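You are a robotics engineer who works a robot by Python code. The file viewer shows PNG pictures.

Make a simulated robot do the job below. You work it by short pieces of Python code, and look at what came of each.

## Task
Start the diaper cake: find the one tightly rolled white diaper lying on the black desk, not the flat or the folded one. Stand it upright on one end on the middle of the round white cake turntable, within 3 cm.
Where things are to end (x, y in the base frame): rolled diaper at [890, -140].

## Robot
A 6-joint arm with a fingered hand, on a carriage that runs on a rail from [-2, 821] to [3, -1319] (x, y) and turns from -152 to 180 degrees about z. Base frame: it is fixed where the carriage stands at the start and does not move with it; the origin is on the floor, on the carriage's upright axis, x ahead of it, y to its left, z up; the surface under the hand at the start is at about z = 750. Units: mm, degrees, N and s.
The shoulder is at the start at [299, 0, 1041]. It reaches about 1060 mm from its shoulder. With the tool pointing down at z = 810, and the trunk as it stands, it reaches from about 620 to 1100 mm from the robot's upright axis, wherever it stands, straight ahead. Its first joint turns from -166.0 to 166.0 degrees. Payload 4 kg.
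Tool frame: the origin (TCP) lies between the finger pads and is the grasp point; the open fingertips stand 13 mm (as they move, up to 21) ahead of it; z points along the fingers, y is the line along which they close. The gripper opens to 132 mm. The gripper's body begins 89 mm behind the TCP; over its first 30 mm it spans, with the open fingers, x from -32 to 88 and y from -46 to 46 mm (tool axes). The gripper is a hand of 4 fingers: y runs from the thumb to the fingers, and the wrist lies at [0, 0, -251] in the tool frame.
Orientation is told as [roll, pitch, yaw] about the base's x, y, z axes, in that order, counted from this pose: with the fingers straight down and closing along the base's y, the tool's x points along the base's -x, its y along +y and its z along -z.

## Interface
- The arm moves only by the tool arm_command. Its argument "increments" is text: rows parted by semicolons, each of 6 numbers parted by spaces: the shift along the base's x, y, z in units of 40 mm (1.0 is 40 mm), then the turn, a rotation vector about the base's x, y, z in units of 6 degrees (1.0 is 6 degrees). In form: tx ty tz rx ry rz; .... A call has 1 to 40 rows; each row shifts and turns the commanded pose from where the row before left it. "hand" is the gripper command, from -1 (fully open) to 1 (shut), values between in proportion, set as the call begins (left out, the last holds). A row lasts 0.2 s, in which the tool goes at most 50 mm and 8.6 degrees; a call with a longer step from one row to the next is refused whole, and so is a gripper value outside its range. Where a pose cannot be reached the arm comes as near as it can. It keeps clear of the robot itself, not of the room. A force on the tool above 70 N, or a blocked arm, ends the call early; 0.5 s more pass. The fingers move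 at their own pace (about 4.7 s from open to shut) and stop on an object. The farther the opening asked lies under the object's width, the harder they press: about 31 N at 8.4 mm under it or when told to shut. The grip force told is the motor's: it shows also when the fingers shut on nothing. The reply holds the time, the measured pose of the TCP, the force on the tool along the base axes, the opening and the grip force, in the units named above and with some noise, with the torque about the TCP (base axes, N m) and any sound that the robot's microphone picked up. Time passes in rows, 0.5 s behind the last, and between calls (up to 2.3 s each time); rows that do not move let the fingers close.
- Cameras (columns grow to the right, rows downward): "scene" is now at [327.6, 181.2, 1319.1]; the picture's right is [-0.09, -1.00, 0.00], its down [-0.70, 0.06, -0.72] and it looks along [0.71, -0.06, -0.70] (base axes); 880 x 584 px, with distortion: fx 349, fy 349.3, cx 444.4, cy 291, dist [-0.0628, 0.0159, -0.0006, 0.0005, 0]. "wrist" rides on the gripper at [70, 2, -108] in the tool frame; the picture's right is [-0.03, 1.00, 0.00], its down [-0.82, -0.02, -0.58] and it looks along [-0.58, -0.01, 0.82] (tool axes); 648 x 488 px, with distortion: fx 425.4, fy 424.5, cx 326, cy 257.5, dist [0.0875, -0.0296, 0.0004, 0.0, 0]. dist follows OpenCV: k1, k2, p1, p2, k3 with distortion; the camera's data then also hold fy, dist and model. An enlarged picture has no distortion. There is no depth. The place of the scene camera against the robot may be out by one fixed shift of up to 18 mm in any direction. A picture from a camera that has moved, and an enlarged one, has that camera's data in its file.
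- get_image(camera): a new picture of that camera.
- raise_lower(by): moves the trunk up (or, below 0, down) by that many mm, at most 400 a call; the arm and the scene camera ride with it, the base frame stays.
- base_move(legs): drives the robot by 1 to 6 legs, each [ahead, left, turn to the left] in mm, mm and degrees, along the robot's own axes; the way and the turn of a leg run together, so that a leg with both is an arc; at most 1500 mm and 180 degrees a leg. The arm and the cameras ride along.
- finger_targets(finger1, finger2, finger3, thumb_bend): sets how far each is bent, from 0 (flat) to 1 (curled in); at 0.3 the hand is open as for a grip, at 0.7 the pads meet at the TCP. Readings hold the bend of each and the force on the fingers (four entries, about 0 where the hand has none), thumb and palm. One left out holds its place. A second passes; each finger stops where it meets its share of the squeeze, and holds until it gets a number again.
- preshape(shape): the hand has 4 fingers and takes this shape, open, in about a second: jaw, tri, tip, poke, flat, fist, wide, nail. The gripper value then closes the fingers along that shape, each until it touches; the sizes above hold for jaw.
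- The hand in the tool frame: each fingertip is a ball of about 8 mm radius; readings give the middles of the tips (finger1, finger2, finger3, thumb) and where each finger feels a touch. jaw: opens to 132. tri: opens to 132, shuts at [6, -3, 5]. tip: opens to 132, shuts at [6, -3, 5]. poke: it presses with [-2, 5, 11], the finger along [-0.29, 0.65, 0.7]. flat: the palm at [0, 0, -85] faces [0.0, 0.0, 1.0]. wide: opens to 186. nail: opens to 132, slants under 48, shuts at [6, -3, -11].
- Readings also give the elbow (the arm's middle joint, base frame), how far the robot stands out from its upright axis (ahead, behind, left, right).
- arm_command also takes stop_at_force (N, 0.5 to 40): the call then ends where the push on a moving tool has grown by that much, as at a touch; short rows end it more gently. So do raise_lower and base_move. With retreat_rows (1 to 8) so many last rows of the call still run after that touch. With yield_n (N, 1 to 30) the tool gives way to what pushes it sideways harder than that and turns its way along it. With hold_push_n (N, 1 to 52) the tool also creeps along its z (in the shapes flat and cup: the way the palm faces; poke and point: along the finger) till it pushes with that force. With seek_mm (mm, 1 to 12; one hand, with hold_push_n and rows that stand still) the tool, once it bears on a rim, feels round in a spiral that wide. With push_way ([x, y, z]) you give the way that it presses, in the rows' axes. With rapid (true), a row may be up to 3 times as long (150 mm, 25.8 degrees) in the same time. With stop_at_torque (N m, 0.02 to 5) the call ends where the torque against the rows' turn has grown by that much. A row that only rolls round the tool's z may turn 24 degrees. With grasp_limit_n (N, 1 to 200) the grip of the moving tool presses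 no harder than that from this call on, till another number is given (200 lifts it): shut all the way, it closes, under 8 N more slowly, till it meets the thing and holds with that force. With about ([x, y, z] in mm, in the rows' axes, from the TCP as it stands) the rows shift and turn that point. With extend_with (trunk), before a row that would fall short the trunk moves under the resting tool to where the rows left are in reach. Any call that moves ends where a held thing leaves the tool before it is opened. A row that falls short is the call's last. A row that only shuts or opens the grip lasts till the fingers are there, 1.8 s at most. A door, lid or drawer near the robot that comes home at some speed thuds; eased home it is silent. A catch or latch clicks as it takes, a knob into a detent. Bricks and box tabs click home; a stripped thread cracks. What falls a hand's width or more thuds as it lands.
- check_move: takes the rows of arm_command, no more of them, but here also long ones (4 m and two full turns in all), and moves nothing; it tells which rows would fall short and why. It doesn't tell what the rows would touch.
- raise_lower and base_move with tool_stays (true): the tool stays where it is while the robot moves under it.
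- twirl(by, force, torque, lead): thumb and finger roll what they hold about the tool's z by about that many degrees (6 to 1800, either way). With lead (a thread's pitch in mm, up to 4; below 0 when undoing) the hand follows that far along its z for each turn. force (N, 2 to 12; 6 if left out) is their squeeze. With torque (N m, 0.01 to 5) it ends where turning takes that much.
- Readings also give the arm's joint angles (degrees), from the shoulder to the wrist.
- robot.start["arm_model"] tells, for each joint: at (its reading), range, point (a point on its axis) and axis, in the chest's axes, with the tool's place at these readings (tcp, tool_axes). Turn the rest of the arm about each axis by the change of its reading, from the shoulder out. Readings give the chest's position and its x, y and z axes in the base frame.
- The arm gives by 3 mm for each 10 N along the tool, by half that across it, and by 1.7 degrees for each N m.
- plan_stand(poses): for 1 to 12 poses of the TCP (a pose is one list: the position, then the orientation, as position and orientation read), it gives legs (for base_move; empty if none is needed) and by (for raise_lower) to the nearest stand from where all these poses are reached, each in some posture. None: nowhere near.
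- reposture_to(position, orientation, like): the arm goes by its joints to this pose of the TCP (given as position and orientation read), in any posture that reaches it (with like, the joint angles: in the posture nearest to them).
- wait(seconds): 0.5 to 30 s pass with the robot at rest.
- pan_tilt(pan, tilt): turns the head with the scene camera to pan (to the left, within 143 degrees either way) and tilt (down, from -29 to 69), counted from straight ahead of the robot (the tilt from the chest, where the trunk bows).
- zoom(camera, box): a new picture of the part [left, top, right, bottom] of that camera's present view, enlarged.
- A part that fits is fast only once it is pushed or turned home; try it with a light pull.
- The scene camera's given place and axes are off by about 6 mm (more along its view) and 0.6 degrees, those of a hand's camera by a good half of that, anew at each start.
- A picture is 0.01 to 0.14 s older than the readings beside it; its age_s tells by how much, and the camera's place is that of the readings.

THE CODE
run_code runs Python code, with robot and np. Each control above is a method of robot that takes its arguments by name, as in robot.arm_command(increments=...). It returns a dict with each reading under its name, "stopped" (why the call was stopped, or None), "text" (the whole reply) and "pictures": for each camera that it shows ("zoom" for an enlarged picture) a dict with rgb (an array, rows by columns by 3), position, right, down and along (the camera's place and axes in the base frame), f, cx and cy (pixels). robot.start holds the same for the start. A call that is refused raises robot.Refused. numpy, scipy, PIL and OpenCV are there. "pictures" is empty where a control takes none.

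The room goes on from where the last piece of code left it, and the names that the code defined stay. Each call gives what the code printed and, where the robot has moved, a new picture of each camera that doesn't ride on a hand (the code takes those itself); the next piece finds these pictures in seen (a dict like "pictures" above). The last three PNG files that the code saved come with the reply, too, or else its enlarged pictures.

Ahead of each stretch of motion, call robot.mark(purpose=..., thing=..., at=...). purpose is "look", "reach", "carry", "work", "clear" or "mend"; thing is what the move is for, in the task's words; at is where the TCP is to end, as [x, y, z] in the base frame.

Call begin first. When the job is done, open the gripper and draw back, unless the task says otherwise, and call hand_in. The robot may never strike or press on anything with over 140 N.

Request:
begin()

```text
The code runs in /workdir/runs/start0.
time_s: 0.0
position: [748.4, 39.3, 990.8]
orientation: [0.1, 0.0, 0.1]
force: [0.7, -0.1, 0.4]
moment: [-0.01, -0.03, 0.0]
opening: 131.8
grip_force: 0.1
shape: jaw
bend: [0.3, 0.3, 0.3, 0.3]
finger forces: [0.0, 0.1, 0.1, 0.0, 0.1, 0.0]
fingertips: [[17.9, 74.1, 4.9], [-17.8, 73.6, 4.9], [-17.9, -73.8, 4.8], [17.8, -73.6, 5.0]]
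joint angles: [-4.9, 12.6, 0.0, 116.0, 0.0, 51.4, -85.1]
elbow: [432.5, 8.6, 1446.6]
trunk travel left (down, up): [-356.0, 272.0]
robot x, y, heading: [-0.5, 0.7, 0.2]
stands out: [800.0, 300.0, 1052.0, 1549.0]
chest position: [299.2, 0.2, 1040.4]
chest axes: [[1.0, 0.0, 0.0], [0.0, 1.0, 0.0], [0.0, 0.0, 1.0]]
head pan, tilt: [-5.1, 44.3]
at 0 s; pictures: scene
```

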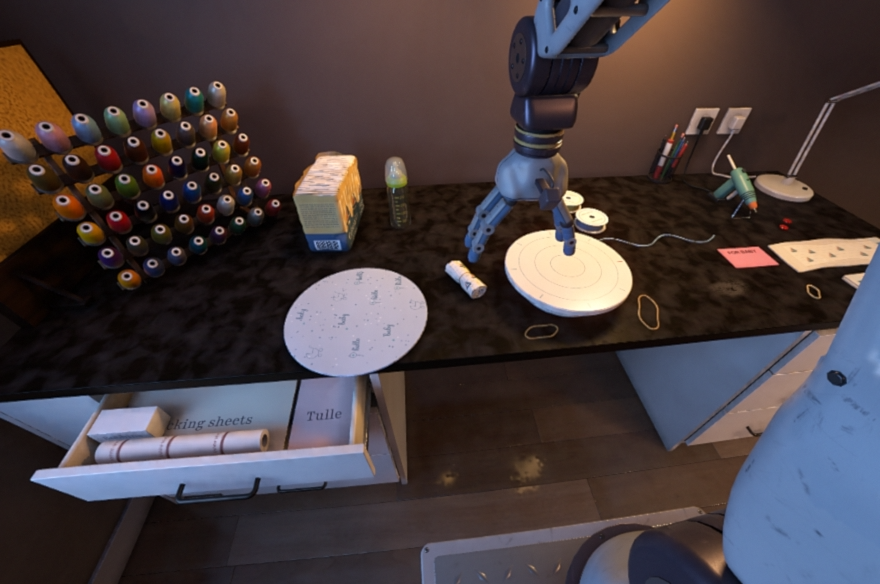

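```python
from PIL import Image
print(robot.start.keys())
print(robot.start['arm_model'])
z1=robot.zoom(camera='scene', box=[425,240,515,315])
z2=robot.zoom(camera='scene', box=[430,170,690,350])
w=robot.get_image(camera='wrist')
for n,r in (('z1',z1),('z2',z2),('w',w)):
    for k,p in r['pictures'].items():
        print(n,k,{a:b for a,b in p.items() if a!='rgb'},p['rgb'].shape)
        Image.fromarray(p['rgb']).save(n+'.png')
print({a:b for a,b in robot.start['pictures']['scene'].items() if a!='rgb'})
```

```text
dict_keys(['stopped', 'text', 'time_s', 'position', 'orientation', 'force', 'moment', 'opening', 'grip_force', 'shape', 'bend', 'finger forces', 'fingertips', 'joint angles', 'elbow', 'trunk travel left (down, up)', 'robot x, y, heading', 'stands out', 'chest position', 'chest axes', 'head pan, tilt', 'pictures', 'arm_model'])
{'at': [-4.91, 12.61, 0.0, 116.01, -0.01, 51.39, -85.1], 'range': [[-164.0, 164.0], [-84.0, 118.0], [0.0, 0.0], [2.0, 147.0], [-164.0, 164.0], [-115.0, 115.0], [-172.0, 172.0]], 'point': [[0.0, 0.0, -162.5], [0.0, 0.0, 0.0], [27.7, 2.4, 124.1], [131.2, 11.3, 405.0], [249.7, 21.4, 361.2], [448.8, 38.5, 201.7], [448.8, 38.5, 131.7]], 'axis': [[0.0, 0.0, -1.0], [-0.0855, 0.9963, 0.0], [0.0, 0.0, 0.0], [-0.0855, 0.9963, 0.0], [0.7785, 0.0668, -0.6241], [-0.0856, 0.9963, -0.0001], [-0.0001, -0.0001, -1.0]], 'slides': [False, False, False, False, False, False, False], 'tcp': [448.8, 38.5, -49.7], 'tool_axes': [[-1.0, -0.0001, 0.0001], [-0.0001, 1.0, -0.0001], [-0.0001, -0.0001, -1.0]]}
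z1 zoom {'position': array([ 327.6,  181.2, 1319.1]), 'right': array([-0.0883, -0.9961,  0.    ]), 'down': array([-0.6956,  0.0617, -0.7158]), 'along': array([ 0.713 , -0.0632, -0.6983]), 'f': 2695.7, 'cx': 241.6, 'cy': 394.5, 'age_s': 0.104} (580, 880, 3)
z2 zoom {'position': array([ 327.6,  181.2, 1319.1]), 'right': array([-0.0883, -0.9961,  0.    ]), 'down': array([-0.6956,  0.0617, -0.7158]), 'along': array([ 0.713 , -0.0632, -0.6983]), 'f': 1090.0, 'cx': 66.1, 'cy': 390.1, 'age_s': 0.104} (580, 880, 3)
w wrist {'position': array([ 679. ,   39.9, 1098. ]), 'right': array([2.650e-02, 9.997e-01, 8.000e-04]), 'down': array([ 0.8157, -0.022 ,  0.578 ]), 'along': array([ 0.5779, -0.0146, -0.816 ]), 'f': 425.4, 'cx': 326.0, 'cy': 257.5, 'fy': 424.5, 'dist': array([ 0.0875, -0.0296,  0.0004,  0.    ,  0.    ]), 'model': 'radial', 'age_s': 0.104} (488, 648, 3)
{'position': array([ 327.6,  181.2, 1319.1]), 'right': array([-0.0883, -0.9961,  0.    ]), 'down': array([-0.6956,  0.0617, -0.7158]), 'along': array([ 0.713 , -0.0632, -0.6983]), 'f': 349.0, 'cx': 444.4, 'cy': 291.0, 'fy': 349.3, 'dist': array([-0.0628,  0.0159, -0.0006,  0.0005,  0.    ]), 'model': 'radial', 'age_s': 0.104}
at 0 s; pictures: z1.png, z2.png, w.png
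```

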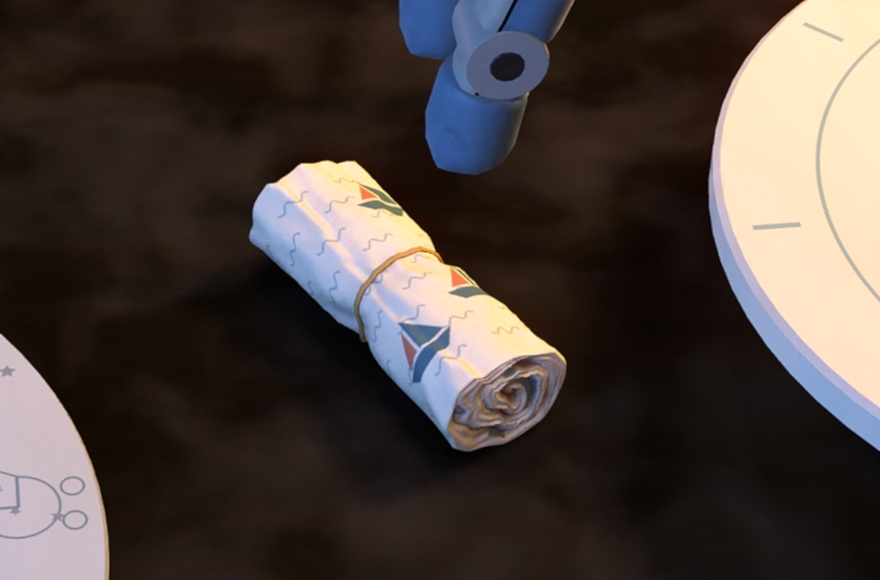

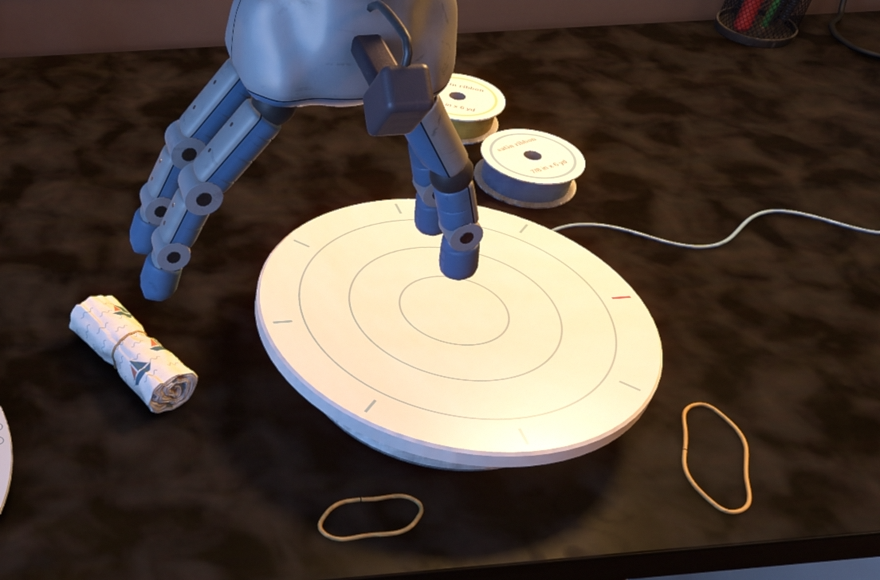

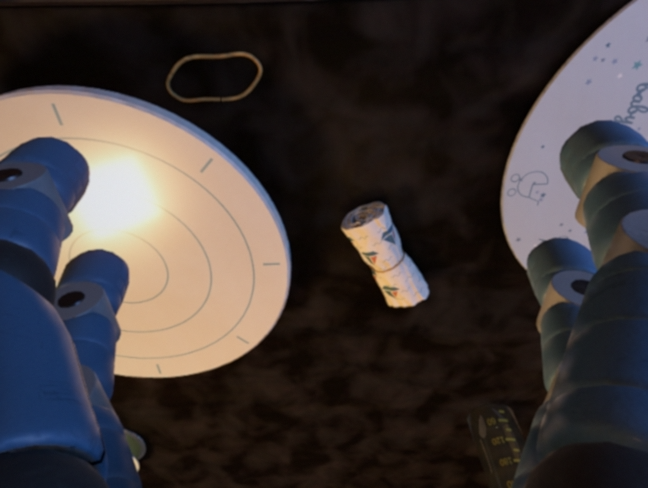

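```python
z3=robot.zoom(camera='wrist', box=[310,185,470,320])
z4=robot.zoom(camera='wrist', box=[0,30,330,390])
z5=robot.zoom(camera='scene', box=[490,215,650,345])
for n,r in (('z3',z3),('z4',z4),('z5',z5)):
    for k,p in r['pictures'].items():
        print(n,k,{a:b for a,b in p.items() if a!='rgb'},p['rgb'].shape)
        Image.fromarray(p['rgb']).save(n+'.png')
```

```text
z3 zoom {'position': array([ 679. ,   39.9, 1098. ]), 'right': array([2.650e-02, 9.997e-01, 8.000e-04]), 'down': array([ 0.8157, -0.022 ,  0.578 ]), 'along': array([ 0.5779, -0.0146, -0.816 ]), 'f': 1536.6, 'cx': 95.0, 'cy': 261.8, 'age_s': 0.104} (488, 648, 3)
z4 zoom {'position': array([ 679. ,   39.9, 1098. ]), 'right': array([2.650e-02, 9.997e-01, 8.000e-04]), 'down': array([ 0.8157, -0.022 ,  0.578 ]), 'along': array([ 0.5779, -0.0146, -0.816 ]), 'f': 584.5, 'cx': 459.3, 'cy': 306.6, 'age_s': 0.104} (488, 648, 3)
z5 zoom {'position': array([ 327.6,  181.2, 1319.1]), 'right': array([-0.0883, -0.9961,  0.    ]), 'down': array([-0.6956,  0.0617, -0.7158]), 'along': array([ 0.713 , -0.0632, -0.6983]), 'f': 1525.1, 'cx': -119.3, 'cy': 338.7, 'age_s': 0.104} (580, 880, 3)
at 0 s; pictures: z3.png, z4.png, z5.png
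```

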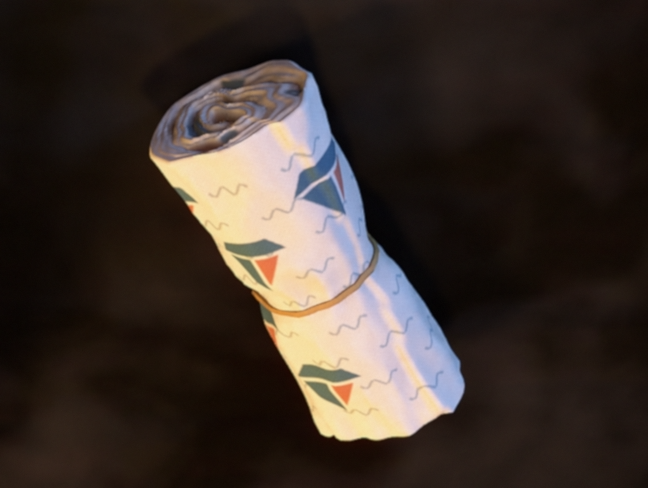

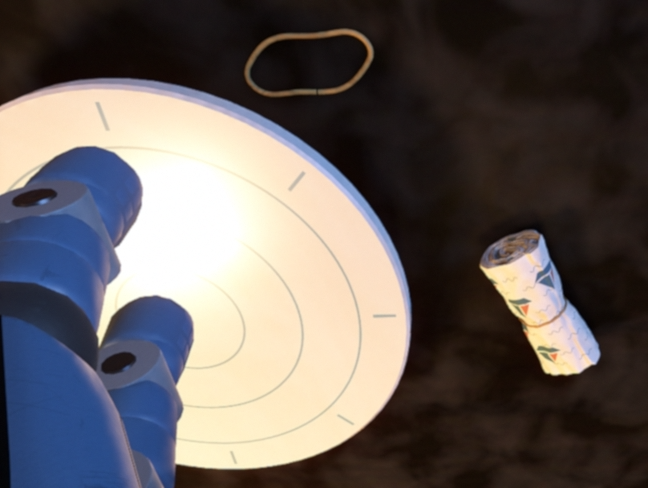

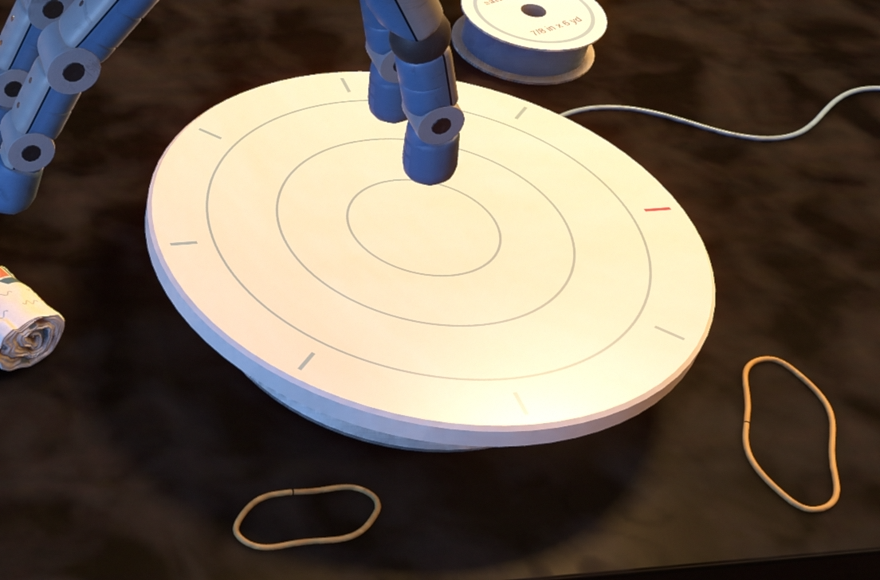

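```python
def ray(p,u,v):
    d=p['along']+p['right']*(u-p['cx'])/p['f']+p['down']*(v-p['cy'])/p.get('fy',p['f'])
    return np.array(p['position'],float),d/np.linalg.norm(d)
def tri(*rs):
    A=np.zeros((3,3));b=np.zeros(3)
    for o,d in rs:
        M=np.eye(3)-np.outer(d,d);A+=M;b+=M@o
    x=np.linalg.solve(A,b)
    return x.round(1),[round(float(np.linalg.norm(np.cross(x-o,d))),1) for o,d in rs]
def onz(p,u,v,z):
    o,d=ray(p,u,v);return (o+d*(z-o[2])/d[2]).round(1)
def proj(p,X):
    d=np.array(X)-p['position'];return np.array([p['cx']+p['f']*(d@p['right'])/(d@p['along']),p['cy']+p['f']*(d@p['down'])/(d@p['along'])]).T
Z1,Z2,Z3,Z4,Z5=[z['pictures']['zoom'] for z in (z1,z2,z3,z4,z5)]
print('ticks')
for a,b in [((184,243),(385,316)),((307,361),(297,181)),((520,402),(102,116)),((210,133),(345,419)),((346,85),(233,457))]:
    print(tri(ray(Z5,*a),ray(Z4,*b)))
print('band',tri(ray(Z5,293,492),ray(Z4,317,92)))
print('end',tri(ray(Z1,510,400),ray(Z3,226,113)))
print('sail tip',tri(ray(Z1,417,383),ray(Z3,333,138)))
print('sail',tri(ray(Z1,459,279),ray(Z3,267,268)))
print('sail far',tri(ray(Z1,366,193),ray(Z3,343,393)))
for z in (790,800,810,820,830):
    P=np.array([onz(Z5,*a,z) for a in [(184,243),(307,361),(520,402),(669,332),(657,209),(521,113),(346,85),(210,133)]])
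    print(z,P.mean(0), np.linalg.norm(P-P.mean(0),axis=1).round(1), (onz(Z4,102,116,z)+onz(Z4,233,457,z))/2)
# fingertips
tcp=np.array(robot.start['position'])
for t in robot.start['fingertips']:
    X=tcp+np.array([-t[0],t[1],-t[2]])
    print(X,proj(Z2,X),proj(Z5,X),proj(Z1,X),proj(Z4,X))
z6=robot.zoom(camera='scene', box=[700,200,880,330])
z7=robot.zoom(camera='scene', box=[270,130,470,300])
```

```text
ticks
(array([854. ,  -5. , 855.4]), [2.6, 2.6])
(array([785.8, -43.6, 841. ]), [5.0, 5.0])
(array([ 757.7, -130.9,  832.4]), [6.3, 6.3])
(array([904.3, -27.4, 879.4]), [1.2, 1.2])
(array([ 936.5, -100.2,  878. ]), [5.2, 5.2])
band (array([761.6, -42.1, 780.4]), [4.9, 4.9])
end (array([846.5,  63. , 804.1]), [1.8, 1.8])
sail tip (array([852.9,  87.2, 805.9]), [1.1, 1.1])
sail (array([877.3,  72.5, 821. ]), [0.7, 0.7])
sail far (array([916.3,  92.8, 819.7]), [0.5, 0.5])
790 [ 928.8    -164.9625  790.    ] [131.5 132.1 130.9 130.8 131.6 131.8 131.2 131.2] [ 903.65 -148.85  790.  ]
800 [ 917.4375 -158.45    800.    ] [129.  129.6 128.4 128.3 129.1 129.3 128.7 128.9] [ 896.4 -142.7  800. ]
810 [ 906.0875 -151.875   810.    ] [126.5 127.1 126.  125.8 126.5 126.9 126.2 126.3] [ 889.05 -136.6   810.  ]
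820 [ 894.7125 -145.3375  820.    ] [124.  124.6 123.5 123.4 124.1 124.4 123.8 123.8] [ 881.8  -130.45  820.  ]
830 [ 883.375 -138.8    830.   ] [121.5 122.1 121.  120.9 121.6 121.9 121.2 121.4] [ 874.5 -124.3  830. ]
[730.5 113.4 985.9] [132.55197163 294.58746612] [-26.32210832 205.06131612] [405.94365131 158.2861123 ] [822.91755733 187.90129675]
[766.2 112.9 985.9] [124.20811325 249.71431599] [-37.99662063 142.27595716] [385.30829438  47.30946019] [771.47139072 326.23229709]
[766.3 -34.5 986. ] [409.50343052 234.04618566] [361.18125862 120.3535117 ] [1090.87764006    8.56030522] [164.23083845 339.77116981]
[730.6 -34.3 985.8] [431.83101123 277.67538472] [392.42143599 181.39836627] [1146.09641008  116.46051797] [111.34353511 205.74965846]
at 0 s; pictures: 008_zoom.png, 009_zoom.png
```

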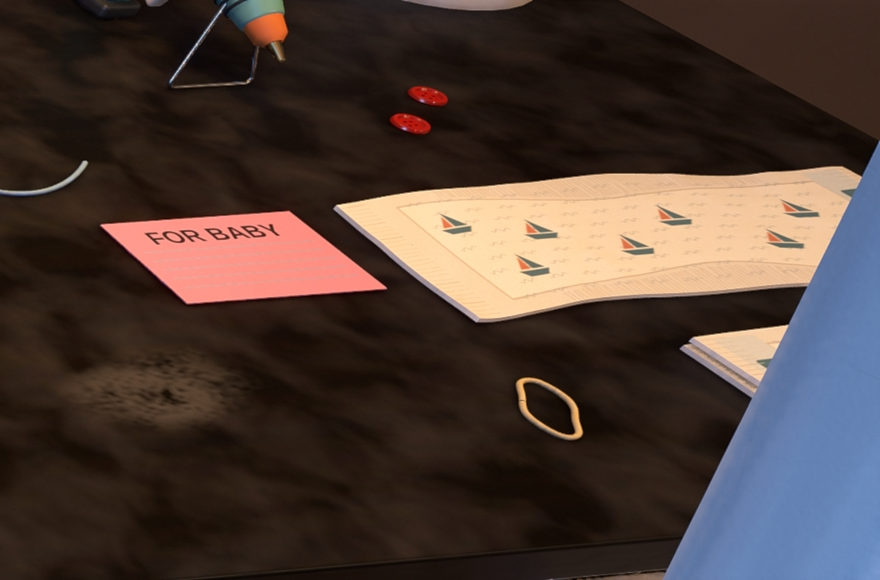

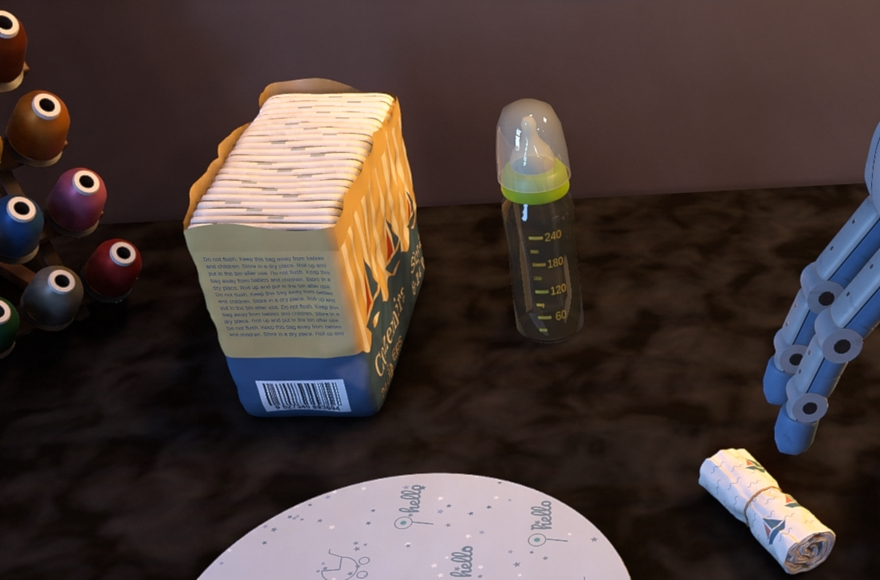

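```python
from scipy.optimize import least_squares
from scipy.spatial.transform import Rotation as Rot
def adj(p,s,r):
    R=Rot.from_rotvec(np.radians(r)).as_matrix();q=dict(p)
    q['position']=p['position']+s
    for k in('right','down','along'):q[k]=R@p[k]
    return q
tickS=[(184,243),(307,361),(520,402),(669,332),(657,209),(521,113),(346,85),(210,133)]
tickW={0:(385,316),1:(297,181),2:(102,116),7:(345,419),6:(233,457)}
tips=[tcp+np.array([-t[0],t[1],-t[2]]) for t in robot.start['fingertips']]
tipobs=[(160,283),(146,237),(431,218),(458,262)]
pairs=[((510,400),(226,113)),((417,383),(333,138)),((459,279),(267,268)),((366,193),(343,393))]
def res(x,usec=True):
    s,r,s2,r2=x[0:3],x[3:6],x[6:9],x[9:12]
    c=x[12:15];R_,ph=x[15:17];band=x[17:20];pts=x[20:].reshape(-1,3)
    a1,a2,a5=[adj(p,s,r) for p in(Z1,Z2,Z5)];a3,a4=[adj(p,s2,r2) for p in(Z3,Z4)]
    o=[s/10,r/0.4,s2/2.5,r2/0.25]
    for i in range(8):
        X=c+R_*np.array([np.cos(ph+i*np.pi/4),np.sin(ph+i*np.pi/4),0])
        o.append((proj(a5,X)-tickS[i])/1.0)
        if i in tickW:o.append((proj(a4,X)-tickW[i])/1.0)
    for X,ob in zip(tips,tipobs):o.append((proj(a2,X)-ob)/3)
    o.append((proj(a5,band)-(293,492))/1.5);o.append((proj(a4,band)-(317,92))/1.0)
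    o.append([(band[2]-752)/5])
    if usec:o.append((c[:2]-(890,-140))/4)
    for X,(a,b) in zip(pts,pairs):
        o.append((proj(a1,X)-a)/4);o.append((proj(a3,X)-b)/4)
    return np.concatenate(o)
x0=np.r_[np.zeros(12),890,-140,810,125,np.pi/2,770,-50,752,np.tile([880,70,780],4)]
np.set_printoptions(suppress=True,precision=2)
for u in (False,True):
    sol=least_squares(res,x0,args=(u,));x=sol.x
    sd=np.sqrt(np.diag(np.linalg.inv(sol.jac.T@sol.jac)))
    print(sol.cost,x[:12],'\nc',x[12:17],sd[12:15],'band',x[17:20],'\n',x[20:].reshape(-1,3),sd[20:23])
cal=x
A1=adj(Z1,x[:3],x[3:6]);A3=adj(Z3,x[6:9],x[9:12])
for z in (768,772):
    print(z,'wrist',[onz(A3,*a,z) for a in [(150,153),(308,70),(322,434),(465,380)]])
    print(z,'scene',[onz(A1,*a,z) for a in [(563,360),(452,447),(355,162),(250,238)]])
Z7=adj(z7['pictures']['zoom'],x[:3],x[3:6])
print('bottle',onz(Z7,549,325,750),'pack',onz(Z7,378,416,750),onz(Z7,250,416,750))
A2=adj(Z2,x[:3],x[3:6])
print('spools',onz(A2,527,185,750),onz(A2,460,128,750),'edge',onz(A2,800,535,750),'wall',onz(A2,100,57,750))
```

```text
4.45637027752119 [-2.63 12.91 -2.83  0.34  0.13 -0.33  1.23  0.89 -0.21  0.05 -0.1   0.13] 
c [ 887.27 -131.58  815.53  123.13    1.58] [3.38 2.46 3.13] band [771.88 -42.13 754.46] 
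 [[868.18  68.57 771.71]
 [873.95  94.66 775.25]
 [903.7   78.62 787.48]
 [945.57 100.55 786.81]] [4.03 1.42 4.91]
6.05792265977563 [-4.27 13.95 -1.5   0.31  0.13 -0.38  2.06  0.22 -0.42  0.03 -0.11  0.1 ] 
c [ 889.88 -133.96  812.96  124.17    1.58] [2.44 1.88 2.39] band [773.32 -43.51 751.95] 
 [[870.58  67.89 768.95]
 [876.39  94.19 772.54]
 [906.35  78.01 784.87]
 [948.52 100.07 784.24]] [3.51 1.38 4.45]
768 wrist [array([882.4,  49.4, 768. ]), array([859.9,  87.7, 768. ]), array([977.5,  98.2, 768. ]), array([958.5, 136.8, 768. ])]
768 scene [array([886.3,  49.2, 768. ]), array([854.1,  87.1, 768. ]), array([983.2,  98.7, 768. ]), array([950. , 135.7, 768. ])]
772 wrist [array([879.9,  49.3, 772. ]), array([857.7,  87.1, 772. ]), array([974. ,  97.5, 772. ]), array([955.1, 135.7, 772. ])]
772 scene [array([882.2,  50.2, 772. ]), array([850.2,  87.9, 772. ]), array([978.4,  99.4, 772. ]), array([945.4, 136.1, 772. ])]
bottle [1190.4  243.3  750. ] pack [1075.5  378.9  750. ] [1085.8  480.2  750. ]
spools [1124.6 -302.7  750. ] [1226.7 -276.5  750. ] edge [ 717.4 -320.2  750. ] wall [1407.3   58.   750. ]
at 0 s; pictures: none, as the robot has not moved
```

```python
from scipy.spatial.transform import Slerp
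R0=np.diag([-1.,1,-1])
def Rz(a):return Rot.from_euler('z',a,degrees=True).as_matrix()
def Ry(a):return Rot.from_euler('y',a,degrees=True).as_matrix()
def toolR(o):return Rot.from_euler('xyz',o,degrees=True).as_matrix()@R0
def ori(R):return Rot.from_matrix(R@R0.T).as_euler('xyz',degrees=True)
am=robot.start['arm_model'];chest=np.array(robot.start['chest position'])
def fk(q):
    R=np.eye(3);t=np.zeros(3);pts=[]
    for i in range(7):
        a=np.array(am['axis'][i]);p=np.array(am['point'][i]);pts.append(R@p+t+chest)
        if np.linalg.norm(a)<.5:continue
        Ri=Rot.from_rotvec(a/np.linalg.norm(a)*np.radians(q[i]-am['at'][i])).as_matrix()
        t=t+R@(p-Ri@p);R=R@Ri
    return R@np.array(am['tcp'])+t+chest,R@np.array(am['tool_axes']).T,pts
def ik(p,R,q0):
    def f(q):
        a,b,_=fk(q);return np.r_[a-p,300*Rot.from_matrix(b@R.T).as_rotvec(),1e-3*(q-q0)]
    s=least_squares(f,q0);return s.x,s.cost
def rows(P,Rs):
    out=[]
    for i in range(1,len(P)):
        d=(P[i]-P[i-1])/40;r=np.degrees(Rot.from_matrix(Rs[i]@Rs[i-1].T).as_rotvec())/6
        assert np.linalg.norm(d)<1.25 and np.linalg.norm(r)<1.43,(i,d,r)
        out.append(' '.join('%.4f'%v for v in np.r_[d,r]))
    return '; '.join(out)
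def ss(t):t=np.clip(t,0,1);return t*t*(3-2*t)
def bez(C,s):
    C=[np.array(c,float) for c in C]
    while len(C)>1:C=[(1-s)*a+s*b for a,b in zip(C,C[1:])]
    return C[0]
def path(C,Ra,Rb,n,r0=0,r1=1):
    sl=Slerp([0,1],Rot.from_matrix([Ra,Rb]));T=np.linspace(0,1,n+1)
    return [bez(C,ss(t)) for t in T],[sl(ss((t-r0)/(r1-r0))).as_matrix() for t in T]
hd=27;tilt=18
ctr=np.array([917.5,92.5,771])
Rg=Rz(hd)@Ry(-tilt)@R0
pg=ctr-12*Rg[:,2];pre=pg-75*Rg[:,2]
print(Rg,pg,pre,ori(Rg))
Rs0=toolR(robot.start['orientation'])
P,Rs=path([tcp,tcp+[60,15,-15],pre-50*Rg[:,2],pre],Rs0,Rg,10)
r1=rows(P,Rs)
print(robot.check_move(increments=r1)['text'])
qg,_=ik(pg,Rg,np.array(am['at']));print('grasp',qg)
for h in (-110,-100,-90,-80,-70,-60):
    Rp=Rz(h+180)@Ry(90-tilt)@R0
    pp=np.array([890,-138,813+54+25])-12*Rp[:,2]
    P2,Rs2=path([pg,pg+[0,0,170],pp+[0,60,70],pp],Rg,Rp,26,0.1,0.95)
    q=qg;Q=[]
    for a,b in zip(P2,Rs2):q,c=ik(a,b,q);Q.append(q)
    Q=np.array(Q);print(h,Rp[:,2],np.degrees(Rot.from_matrix(Rp@Rg.T).magnitude()).round(),q,np.abs(np.diff(Q,axis=0)).max(0),fk(q)[2][3],fk(q)[2][5])
```

```text
[[-0.85 -0.45  0.28]
 [-0.43  0.89  0.14]
 [-0.31  0.   -0.95]] [914.2   90.82 782.41] [893.55  80.29 853.74] [  0. -18.  27.]
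every row is in reach
fingertips at the last pose, as now bent (base frame): [[846.0, 138.0, 844.0], [876.0, 154.0, 855.0], [943.0, 22.0, 855.0], [913.0, 6.0, 844.0]]
grasp [  -5.8    43.17   -0.    105.59   24.36   15.72 -133.81]
-110 [-0.33 -0.89 -0.31] 98.0 [  -8.18   60.88    0.     74.27  -57.4    95.6  -128.67] [0.39 1.99 0.   3.46 5.59 6.86 4.76] [ 685.14   55.66 1211.69] [975.69  97.39 973.42]
-100 [-0.17 -0.94 -0.31] 101.0 [  -9.71   56.57    0.     84.45  -63.65   87.79 -126.35] [0.49 1.62 0.   3.02 5.82 6.4  4.76] [ 669.75   63.59 1240.5 ] [933.52 108.69 973.42]
-90 [-0.   -0.95 -0.31] 106.0 [ -10.76   52.67    0.     94.01  -71.2    80.75 -123.15] [0.6  1.4  0.   2.58 6.08 5.96 4.74] [ 654.3    67.7  1265.59] [890.02 112.5  973.42]
-80 [ 0.17 -0.94 -0.31] 111.0 [ -11.21   49.18   -0.    102.99  -80.33   74.7  -118.95] [0.69 1.31 0.   2.18 6.34 5.48 4.7 ] [ 639.65   67.69 1287.2 ] [846.52 108.7  973.42]
-70 [ 0.33 -0.89 -0.31] 116.0 [ -10.89   46.13    0.    111.35  -91.27   69.93 -113.76] [0.77 1.29 0.   2.2  6.6  4.97 4.65] [ 626.61   63.2  1305.35] [804.34  97.4  973.42]
-60 [ 0.48 -0.82 -0.31] 122.0 [  -9.6    43.56   -0.    118.98 -104.08   66.78 -107.83] [0.83 1.34 0.   2.62 7.46 4.43 4.58] [ 615.91   53.78 1320.03] [764.77  78.95 973.42]
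at 0 s; pictures: scene
```

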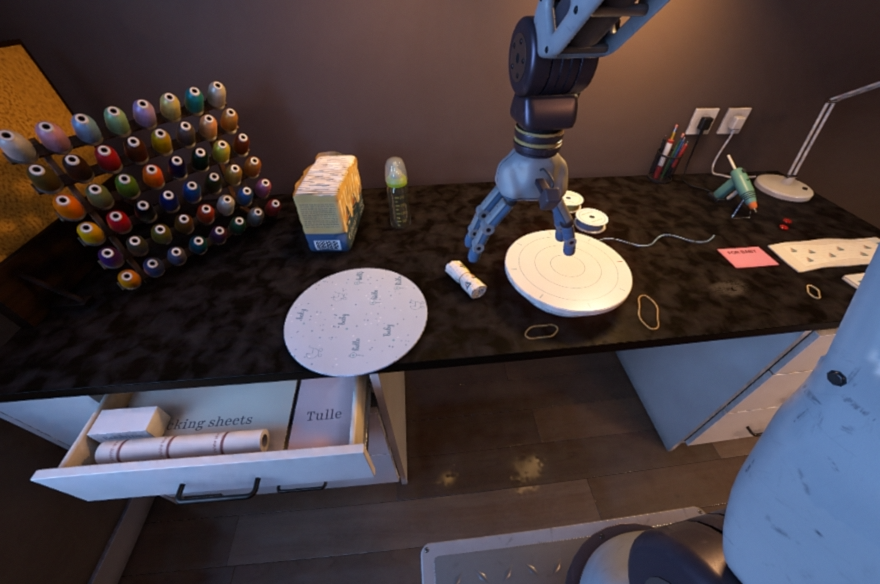

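```python
robot.mark(purpose='reach',thing='rolled diaper',at=pg.round().tolist())
r=robot.arm_command(increments=r1,hand=-0.3)
print(r['text'])
cmdP,cmdR=pre.copy(),Rg.copy()
w=robot.get_image(camera='wrist');Image.fromarray(w['pictures']['wrist']['rgb']).save('w.png')
W2=robot.zoom(camera='wrist',box=[164,60,484,300])['pictures']['zoom'];Image.fromarray(W2['rgb']).save('w2.png')
S2=robot.zoom(camera='scene',box=[400,200,550,320])['pictures']['zoom'];Image.fromarray(S2['rgb']).save('s2.png')
print({a:b for a,b in W2.items() if a!='rgb'})
```

```text
time_s: 2.4
position: [893.9, 79.6, 853.5]
orientation: [0.0, -18.1, 26.7]
force: [0.0, -0.3, -0.5]
moment: [0.02, -0.01, -0.03]
opening: 84.1
grip_force: 0.1
shape: jaw
bend: [0.44, 0.44, 0.44, 0.45]
finger forces: [0.0, 0.0, 0.1, 0.0, 0.0, 0.1]
fingertips: [[19.1, 51.7, 5.0], [-18.0, 51.1, 4.6], [-17.8, -51.6, 4.9], [17.6, -50.6, 4.6]]
joint angles: [-4.8, 34.1, 0.0, 109.4, 19.0, 20.9, -128.8]
elbow: [566.8, 22.9, 1370.0]
joints allow a turn about the tool's z of: [300.0, -40.0]
trunk travel left (down, up): [-356.0, 272.0]
robot x, y, heading: [-0.5, 0.7, 0.2]
stands out: [946.0, 300.0, 1052.0, 1549.0]
chest position: [299.2, 0.2, 1040.4]
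chest axes: [[1.0, 0.0, 0.0], [0.0, 1.0, 0.0], [0.0, 0.0, 1.0]]
head pan, tilt: [-5.1, 44.3]
{'position': array([804. ,  34.8, 934.2]), 'right': array([-0.43,  0.9 ,  0.01]), 'down': array([0.54, 0.25, 0.8 ]), 'along': array([ 0.72,  0.35, -0.6 ]), 'f': 872.1, 'cx': 327.9, 'cy': 399.7, 'age_s': 0.095}
at 2 s; pictures: scene, w.png, w2.png, s2.png
```

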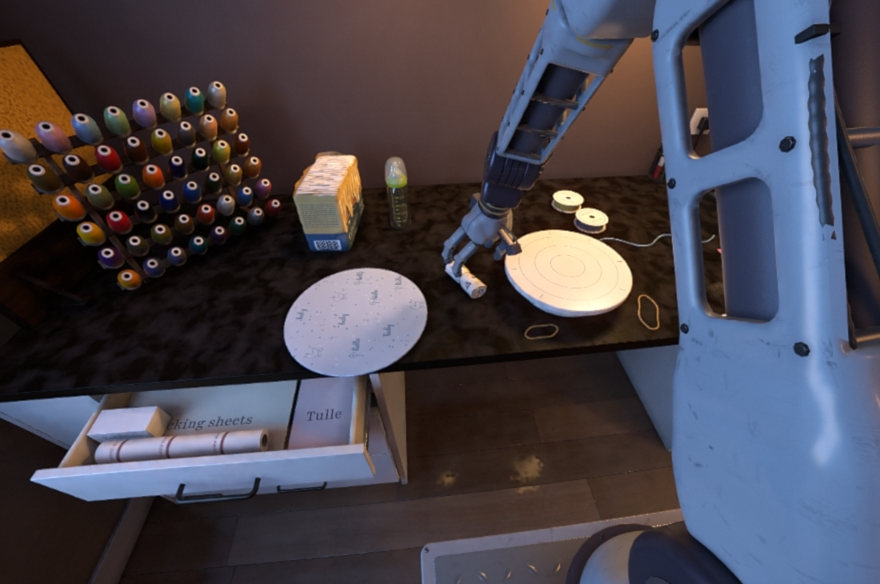

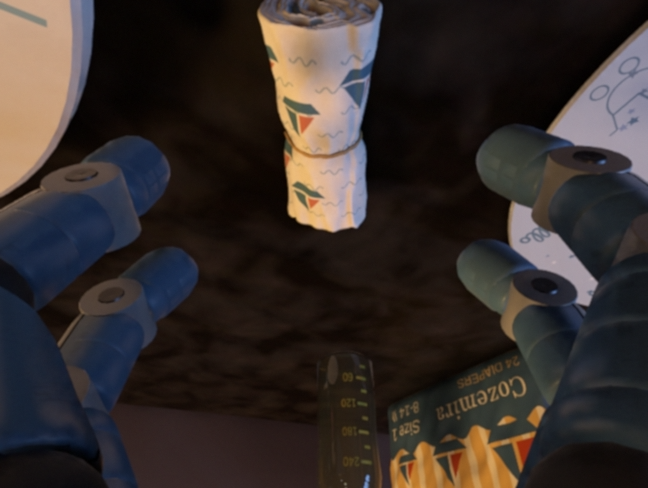

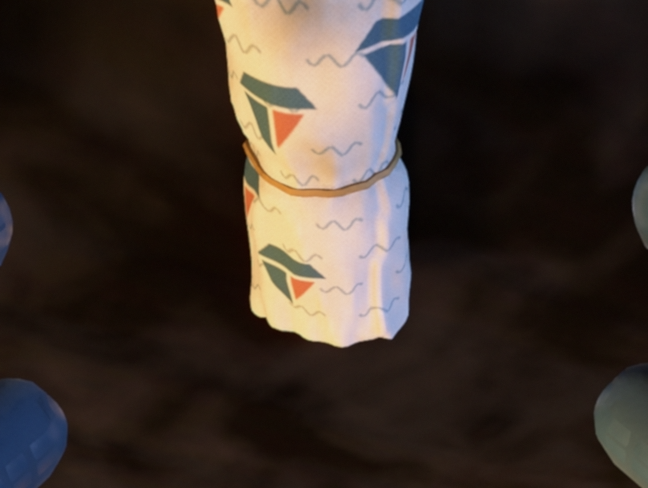

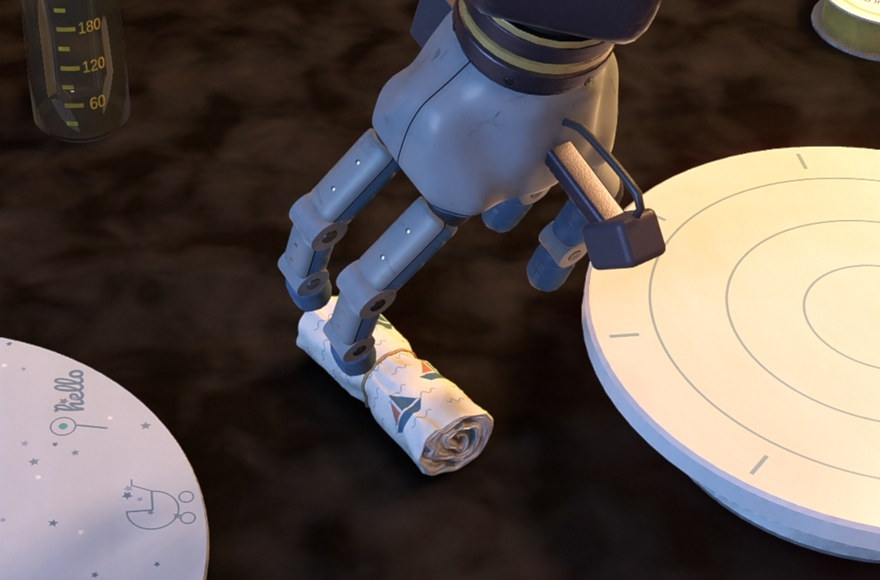

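```python
W3=robot.zoom(camera='wrist',box=[164,0,484,245])['pictures']['zoom'];Image.fromarray(W3['rgb']).save('w3.png')
B2=adj(W2,cal[6:9],cal[9:12]);B3=adj(W3,cal[6:9],cal[9:12])
for nm,a,b,c in [('sail',(459,279),(267,268),(285,126)),('far',(366,193),(343,393),(302,287))]:
    print(nm,tri(ray(A1,*a),ray(A3,*b),ray(B2,*c)),tri(ray(Z3,*b),ray(W2,*c)))
for z in (766,770):
  for p in (W2,B2):
    print(z,[onz(p,*a,z) for a in [(245,143),(400,141),(251,305),(409,312)]])
import cv2
g=W3['rgb'].astype(float).sum(2);m=(g>190).astype(np.uint8)
n,l,st,_=cv2.connectedComponentsWithStats(m);k=l[250,324];m=l==k
for v in range(20,480,30):
    u=np.where(m[v])[0]
    if len(u):
        a,b=onz(W3,u[0],v,769),onz(W3,u[-1],v,769);print(v,(a+b)/2,np.linalg.norm(a-b).round(1),Rz(-27)@((a+b)/2-ctr))
```

```text
sail (array([909.9,  77.2, 780.7]), [0.6, 1.4, 1.3]) (array([918.6,  79.8, 764.3]), [0.0, 0.0])
far (array([952.4,  99.7, 780.2]), [0.7, 1.2, 1.0]) (array([956.3, 101.2, 772.7]), [0.6, 0.6])
766 [array([925.6,  72.7, 766. ]), array([910., 105., 766.]), array([976.1,  93.9, 766. ]), array([960. , 135.7, 766. ])]
766 [array([927.8,  73.2, 766. ]), array([912.1, 105.4, 766. ]), array([978.3,  94.5, 766. ]), array([962.1, 136.3, 766. ])]
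770 [array([922.7,  71.8, 770. ]), array([907.5, 103.3, 770. ]), array([972. ,  92.5, 770. ]), array([956.3, 133.3, 770. ])]
770 [array([924.9,  72.3, 770. ]), array([909.6, 103.7, 770. ]), array([974.2,  93. , 770. ]), array([958.4, 133.9, 770. ])]
20 [869.85  65.15 769.  ] 44.7 [-54.87  -2.74  -2.  ]
50 [874.65  67.45 769.  ] 43.8 [-49.55  -2.87  -2.  ]
80 [879.6   70.05 769.  ] 42.9 [-43.96  -2.8   -2.  ]
110 [884.85  72.65 769.  ] 41.4 [-38.1   -2.86  -2.  ]
140 [890.55  75.3  769.  ] 39.8 [-31.82  -3.09  -2.  ]
170 [896.5   78.25 769.  ] 38.9 [-25.18  -3.16  -2.  ]
200 [903.  81. 769.] 38.4 [-18.14  -3.66  -2.  ]
230 [909.8  84.2 769. ] 36.6 [-10.63  -3.9   -2.  ]
260 [916.8   88.05 769.  ] 35.6 [-2.64 -3.65 -2.  ]
290 [924.1  92.6 769. ] 38.6 [ 5.93 -2.91 -2.  ]
320 [932.3   96.75 769.  ] 40.0 [15.12 -2.93 -2.  ]
350 [941.1  101.15 769.  ] 40.4 [24.95 -3.01 -2.  ]
380 [950.3 106.4 769. ] 42.1 [35.54 -2.51 -2.  ]
410 [960.8  110.95 769.  ] 43.5 [46.96 -3.22 -2.  ]
440 [971.2 118.1 769. ] 37.2 [59.47 -1.57 -2.  ]
at 2 s; pictures: w3.png
```

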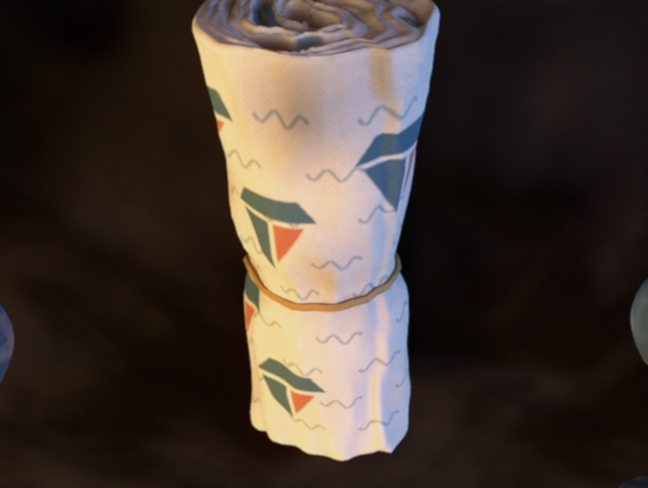

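```python
Rw2=toolR(r['orientation'])
def adjw(p,Rt,s,rr):return adj(p,Rt@s,Rt@rr)
trip=[((510,400),(226,113),None),((417,383),(333,138),None),((459,279),(267,268),(286,240)),((366,193),(343,393),(302,401)),((399,322),(295,199),(357,166)),((450,327),(343,213),(397,211))]
def res2(x):
    s,r_,s2,r2=x[0:3],x[3:6],x[6:9],x[9:12]
    c=x[12:15];R_,ph=x[15:17];band=x[17:20];e=x[20:32].reshape(4,3);pts=x[32:].reshape(-1,3)
    a1,a2,a5=[adj(p,s,r_) for p in(Z1,Z2,Z5)];a3,a4=[adjw(p,Rs0,s2+e[0],r2+e[1]) for p in(Z3,Z4)];b3=adjw(W3,Rw2,s2+e[2],r2+e[3])
    o=[s/10,r_/0.4,s2/2.5,r2/0.25,e[0]/.4,e[2]/.4,e[1]/.1,e[3]/.1]
    for i in range(8):
        X=c+R_*np.array([np.cos(ph+i*np.pi/4),np.sin(ph+i*np.pi/4),0])
        o.append((proj(a5,X)-tickS[i])/1.0)
        if i in tickW:o.append((proj(a4,X)-tickW[i])/1.0)
    for X,ob in zip(tips,tipobs):o.append((proj(a2,X)-ob)/3)
    o.append((proj(a5,band)-(293,492))/1.5);o.append((proj(a4,band)-(317,92))/1.0)
    o.append([(band[2]-752)/5]);o.append((c[:2]-(890,-140))/4)
    for i,(X,(a,b,cc)) in enumerate(zip(pts,trip)):
        if i<4:o.append((proj(a1,X)-a)/3)
        else:o.append((proj(a1,X)-trip[9-i][0])/3)
        o.append((proj(a3,X)-b)/2)
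        if cc:o.append((proj(b3,X)-cc)/2)
    return np.concatenate(o)
x0=np.r_[cal[:6],np.zeros(6),cal[12:20],np.zeros(12),np.tile([890,80,780],6)]
sol=least_squares(res2,x0);x=cal2=sol.x;sd=np.sqrt(np.diag(np.linalg.inv(sol.jac.T@sol.jac)))
print(sol.cost,x[:12],'\nc',x[12:17],sd[12:15],'band',x[17:20],sd[17:20],'\n',x[32:].reshape(-1,3),sd[32:35])
A1=adj(Z1,x[:3],x[3:6]);A3=adjw(Z3,Rs0,x[6:9],x[9:12]);B3=adjw(W3,Rw2,x[6:9],x[9:12])
ax=Rz(27)@[1,0,0];e0=x[32:35]
def onpl(p,u,v,X,n):
    o,d=ray(p,u,v);return o+d*((X-o)@n)/(d@n)
print([ (Rz(-27)@(onpl(A1,*a,e0,ax)-e0))[1:] for a in [(565,365),(550,352),(515,358),(480,378),(457,400),(448,430),(462,450),(500,445),(535,425),(557,395)]])
print([ (Rz(-27)@(onpl(A3,*a,e0,ax)-e0))[1:] for a in [(150,152),(170,160),(222,149),(270,124),(302,103),(307,72),(285,60),(225,75),(175,103)]])
for p,L in ((B3,[(192,25),(440,12),(245,258),(401,256),(251,420),(408,428)]),(A3,[(150,153),(308,70),(322,434),(465,380)])):
    print([Rz(-27)@(onz(p,*a,e0[2])-ctr) for a in L])
```

```text
7.7703084707358485 [-3.66 14.64 -1.98  0.29  0.1  -0.47 -3.27  0.61  1.11  0.02 -0.11  0.03] 
c [ 891.25 -135.    811.86  124.43    1.58] [2.08 1.62 2.07] band [774.63 -44.16 750.74] [1.68 1.31 2.71] 
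 [[872.52  67.3  767.54]
 [878.35  93.58 771.08]
 [908.79  77.33 783.07]
 [950.42  99.31 783.16]
 [887.95  83.16 783.21]
 [895.69  96.3  778.82]] [2.38 1.08 3.28]
[array([-20.11,   3.33]), array([-13.82,  11.81]), array([-0.87, 16.1 ]), array([11.41, 14.58]), array([19.19,  9.92]), array([21.7 , -0.85]), array([ 16.01, -12.22]), array([  1.83, -17.96]), array([-10.92, -16.54]), array([-18.27,  -7.99])]
[array([-20.58,   2.1 ]), array([-15.35,   9.94]), array([-1.72, 15.54]), array([10.99, 14.18]), array([19.59, 11.41]), array([22.45, -1.36]), array([ 17.75, -11.76]), array([  1.67, -18.15]), array([-12.75, -15.89])]
[array([-50.28, -24.89,  -3.5 ]), array([-51.01,  20.38,  -3.5 ]), array([  1.23, -20.72,  -3.5 ]), array([ 1.95, 15.28, -3.5 ]), array([ 55.8 , -24.84,  -3.5 ]), array([60.97, 19.44, -3.5 ])]
[array([-50.13, -23.28,  -3.5 ]), array([-52.7 ,  21.02,  -3.5 ]), array([ 56.76, -23.19,  -3.5 ]), array([57.44, 19.78, -3.5 ])]
at 2 s; pictures: none, as the robot has not moved
```

```python
tilt=15
Rg=Rz(27)@Ry(-tilt)@R0
rc=ctr+Rz(27)@[3,-2.5,-3.5]
pg=rc+[0,0,0.7]-2*ax-5*Rg[:,2]
p0=np.array(r['position']);Ra=toolR(r['orientation'])
P,Rs=path([cmdP,pg],cmdR,Rg,7)
robot.mark(purpose='reach',thing='rolled diaper',at=pg.round().tolist())
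r=robot.arm_command(increments=rows(P,Rs));cmdP,cmdR=pg.copy(),Rg.copy()
print(pg,r['text'])
Image.fromarray(robot.get_image(camera='wrist')['pictures']['wrist']['rgb']).save('w0.png')
if r['stopped'] is None and np.linalg.norm(r['force'])<3:
    r=robot.arm_command(increments='0 0 0 0 0 0',hand=1,grasp_limit_n=9)
    print(r['text'])
    Image.fromarray(robot.get_image(camera='wrist')['pictures']['wrist']['rgb']).save('w.png')
S2=robot.zoom(camera='scene',box=[410,220,530,320])['pictures']['zoom'];Image.fromarray(S2['rgb']).save('s2.png')
```

```text
[918.37  90.14 773.03] time_s: 4.1
position: [918.3, 89.9, 772.2]
orientation: [0.1, -15.2, 26.8]
force: [0.0, -0.3, 0.3]
moment: [-0.03, -0.01, 0.0]
opening: 84.1
grip_force: 0.0
shape: jaw
bend: [0.44, 0.44, 0.44, 0.45]
finger forces: [0.0, 0.0, 0.1, 0.0, 0.0, 0.0]
fingertips: [[19.1, 51.7, 5.0], [-18.0, 51.1, 4.6], [-17.8, -51.6, 4.9], [17.6, -50.6, 4.6]]
joint angles: [-6.1, 45.1, 0.0, 102.7, 16.6, 18.8, -125.9]
elbow: [626.5, 35.5, 1313.8]
joints allow a turn about the tool's z of: [300.0, -40.0]
trunk travel left (down, up): [-356.0, 272.0]
robot x, y, heading: [-0.5, 0.7, 0.2]
stands out: [971.0, 300.0, 1052.0, 1549.0]
chest position: [299.3, 0.2, 1040.3]
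chest axes: [[1.0, 0.0, -0.0001], [0.0, 1.0, 0.0], [0.0001, 0.0, 1.0]]
head pan, tilt: [-5.1, 44.3]
time_s: 7.4
position: [918.2, 89.7, 772.7]
orientation: [0.0, -15.3, 26.8]
force: [0.3, -0.1, 0.0]
mean force: [-0.03, 0.12, 0.35]
moment: [-0.02, 0.02, 0.0]
opening: 23.1
grip_force: 9.4
shape: jaw
bend: [0.63, 0.63, 0.64, 0.63]
finger forces: [0.0, 0.1, 0.0, 0.0, 0.1, 0.0]
fingertips: [[18.4, 17.9, 4.8], [-17.7, 18.6, 5.2], [-17.6, -18.8, 5.3], [17.9, -18.4, 4.5]]
joint angles: [-6.1, 45.0, 0.0, 102.8, 16.7, 18.7, -125.9]
elbow: [626.4, 35.5, 1311.0]
joints allow a turn about the tool's z of: [300.0, -40.0]
trunk travel left (down, up): [-356.0, 272.0]
robot x, y, heading: [-0.5, 0.7, 0.2]
stands out: [960.0, 300.0, 1052.0, 1549.0]
chest position: [299.2, 0.2, 1040.4]
chest axes: [[1.0, 0.0, 0.0], [0.0, 1.0, 0.0], [0.0, 0.0, 1.0]]
head pan, tilt: [-5.1, 44.3]
at 7 s; pictures: scene, w0.png, w.png, s2.png
```

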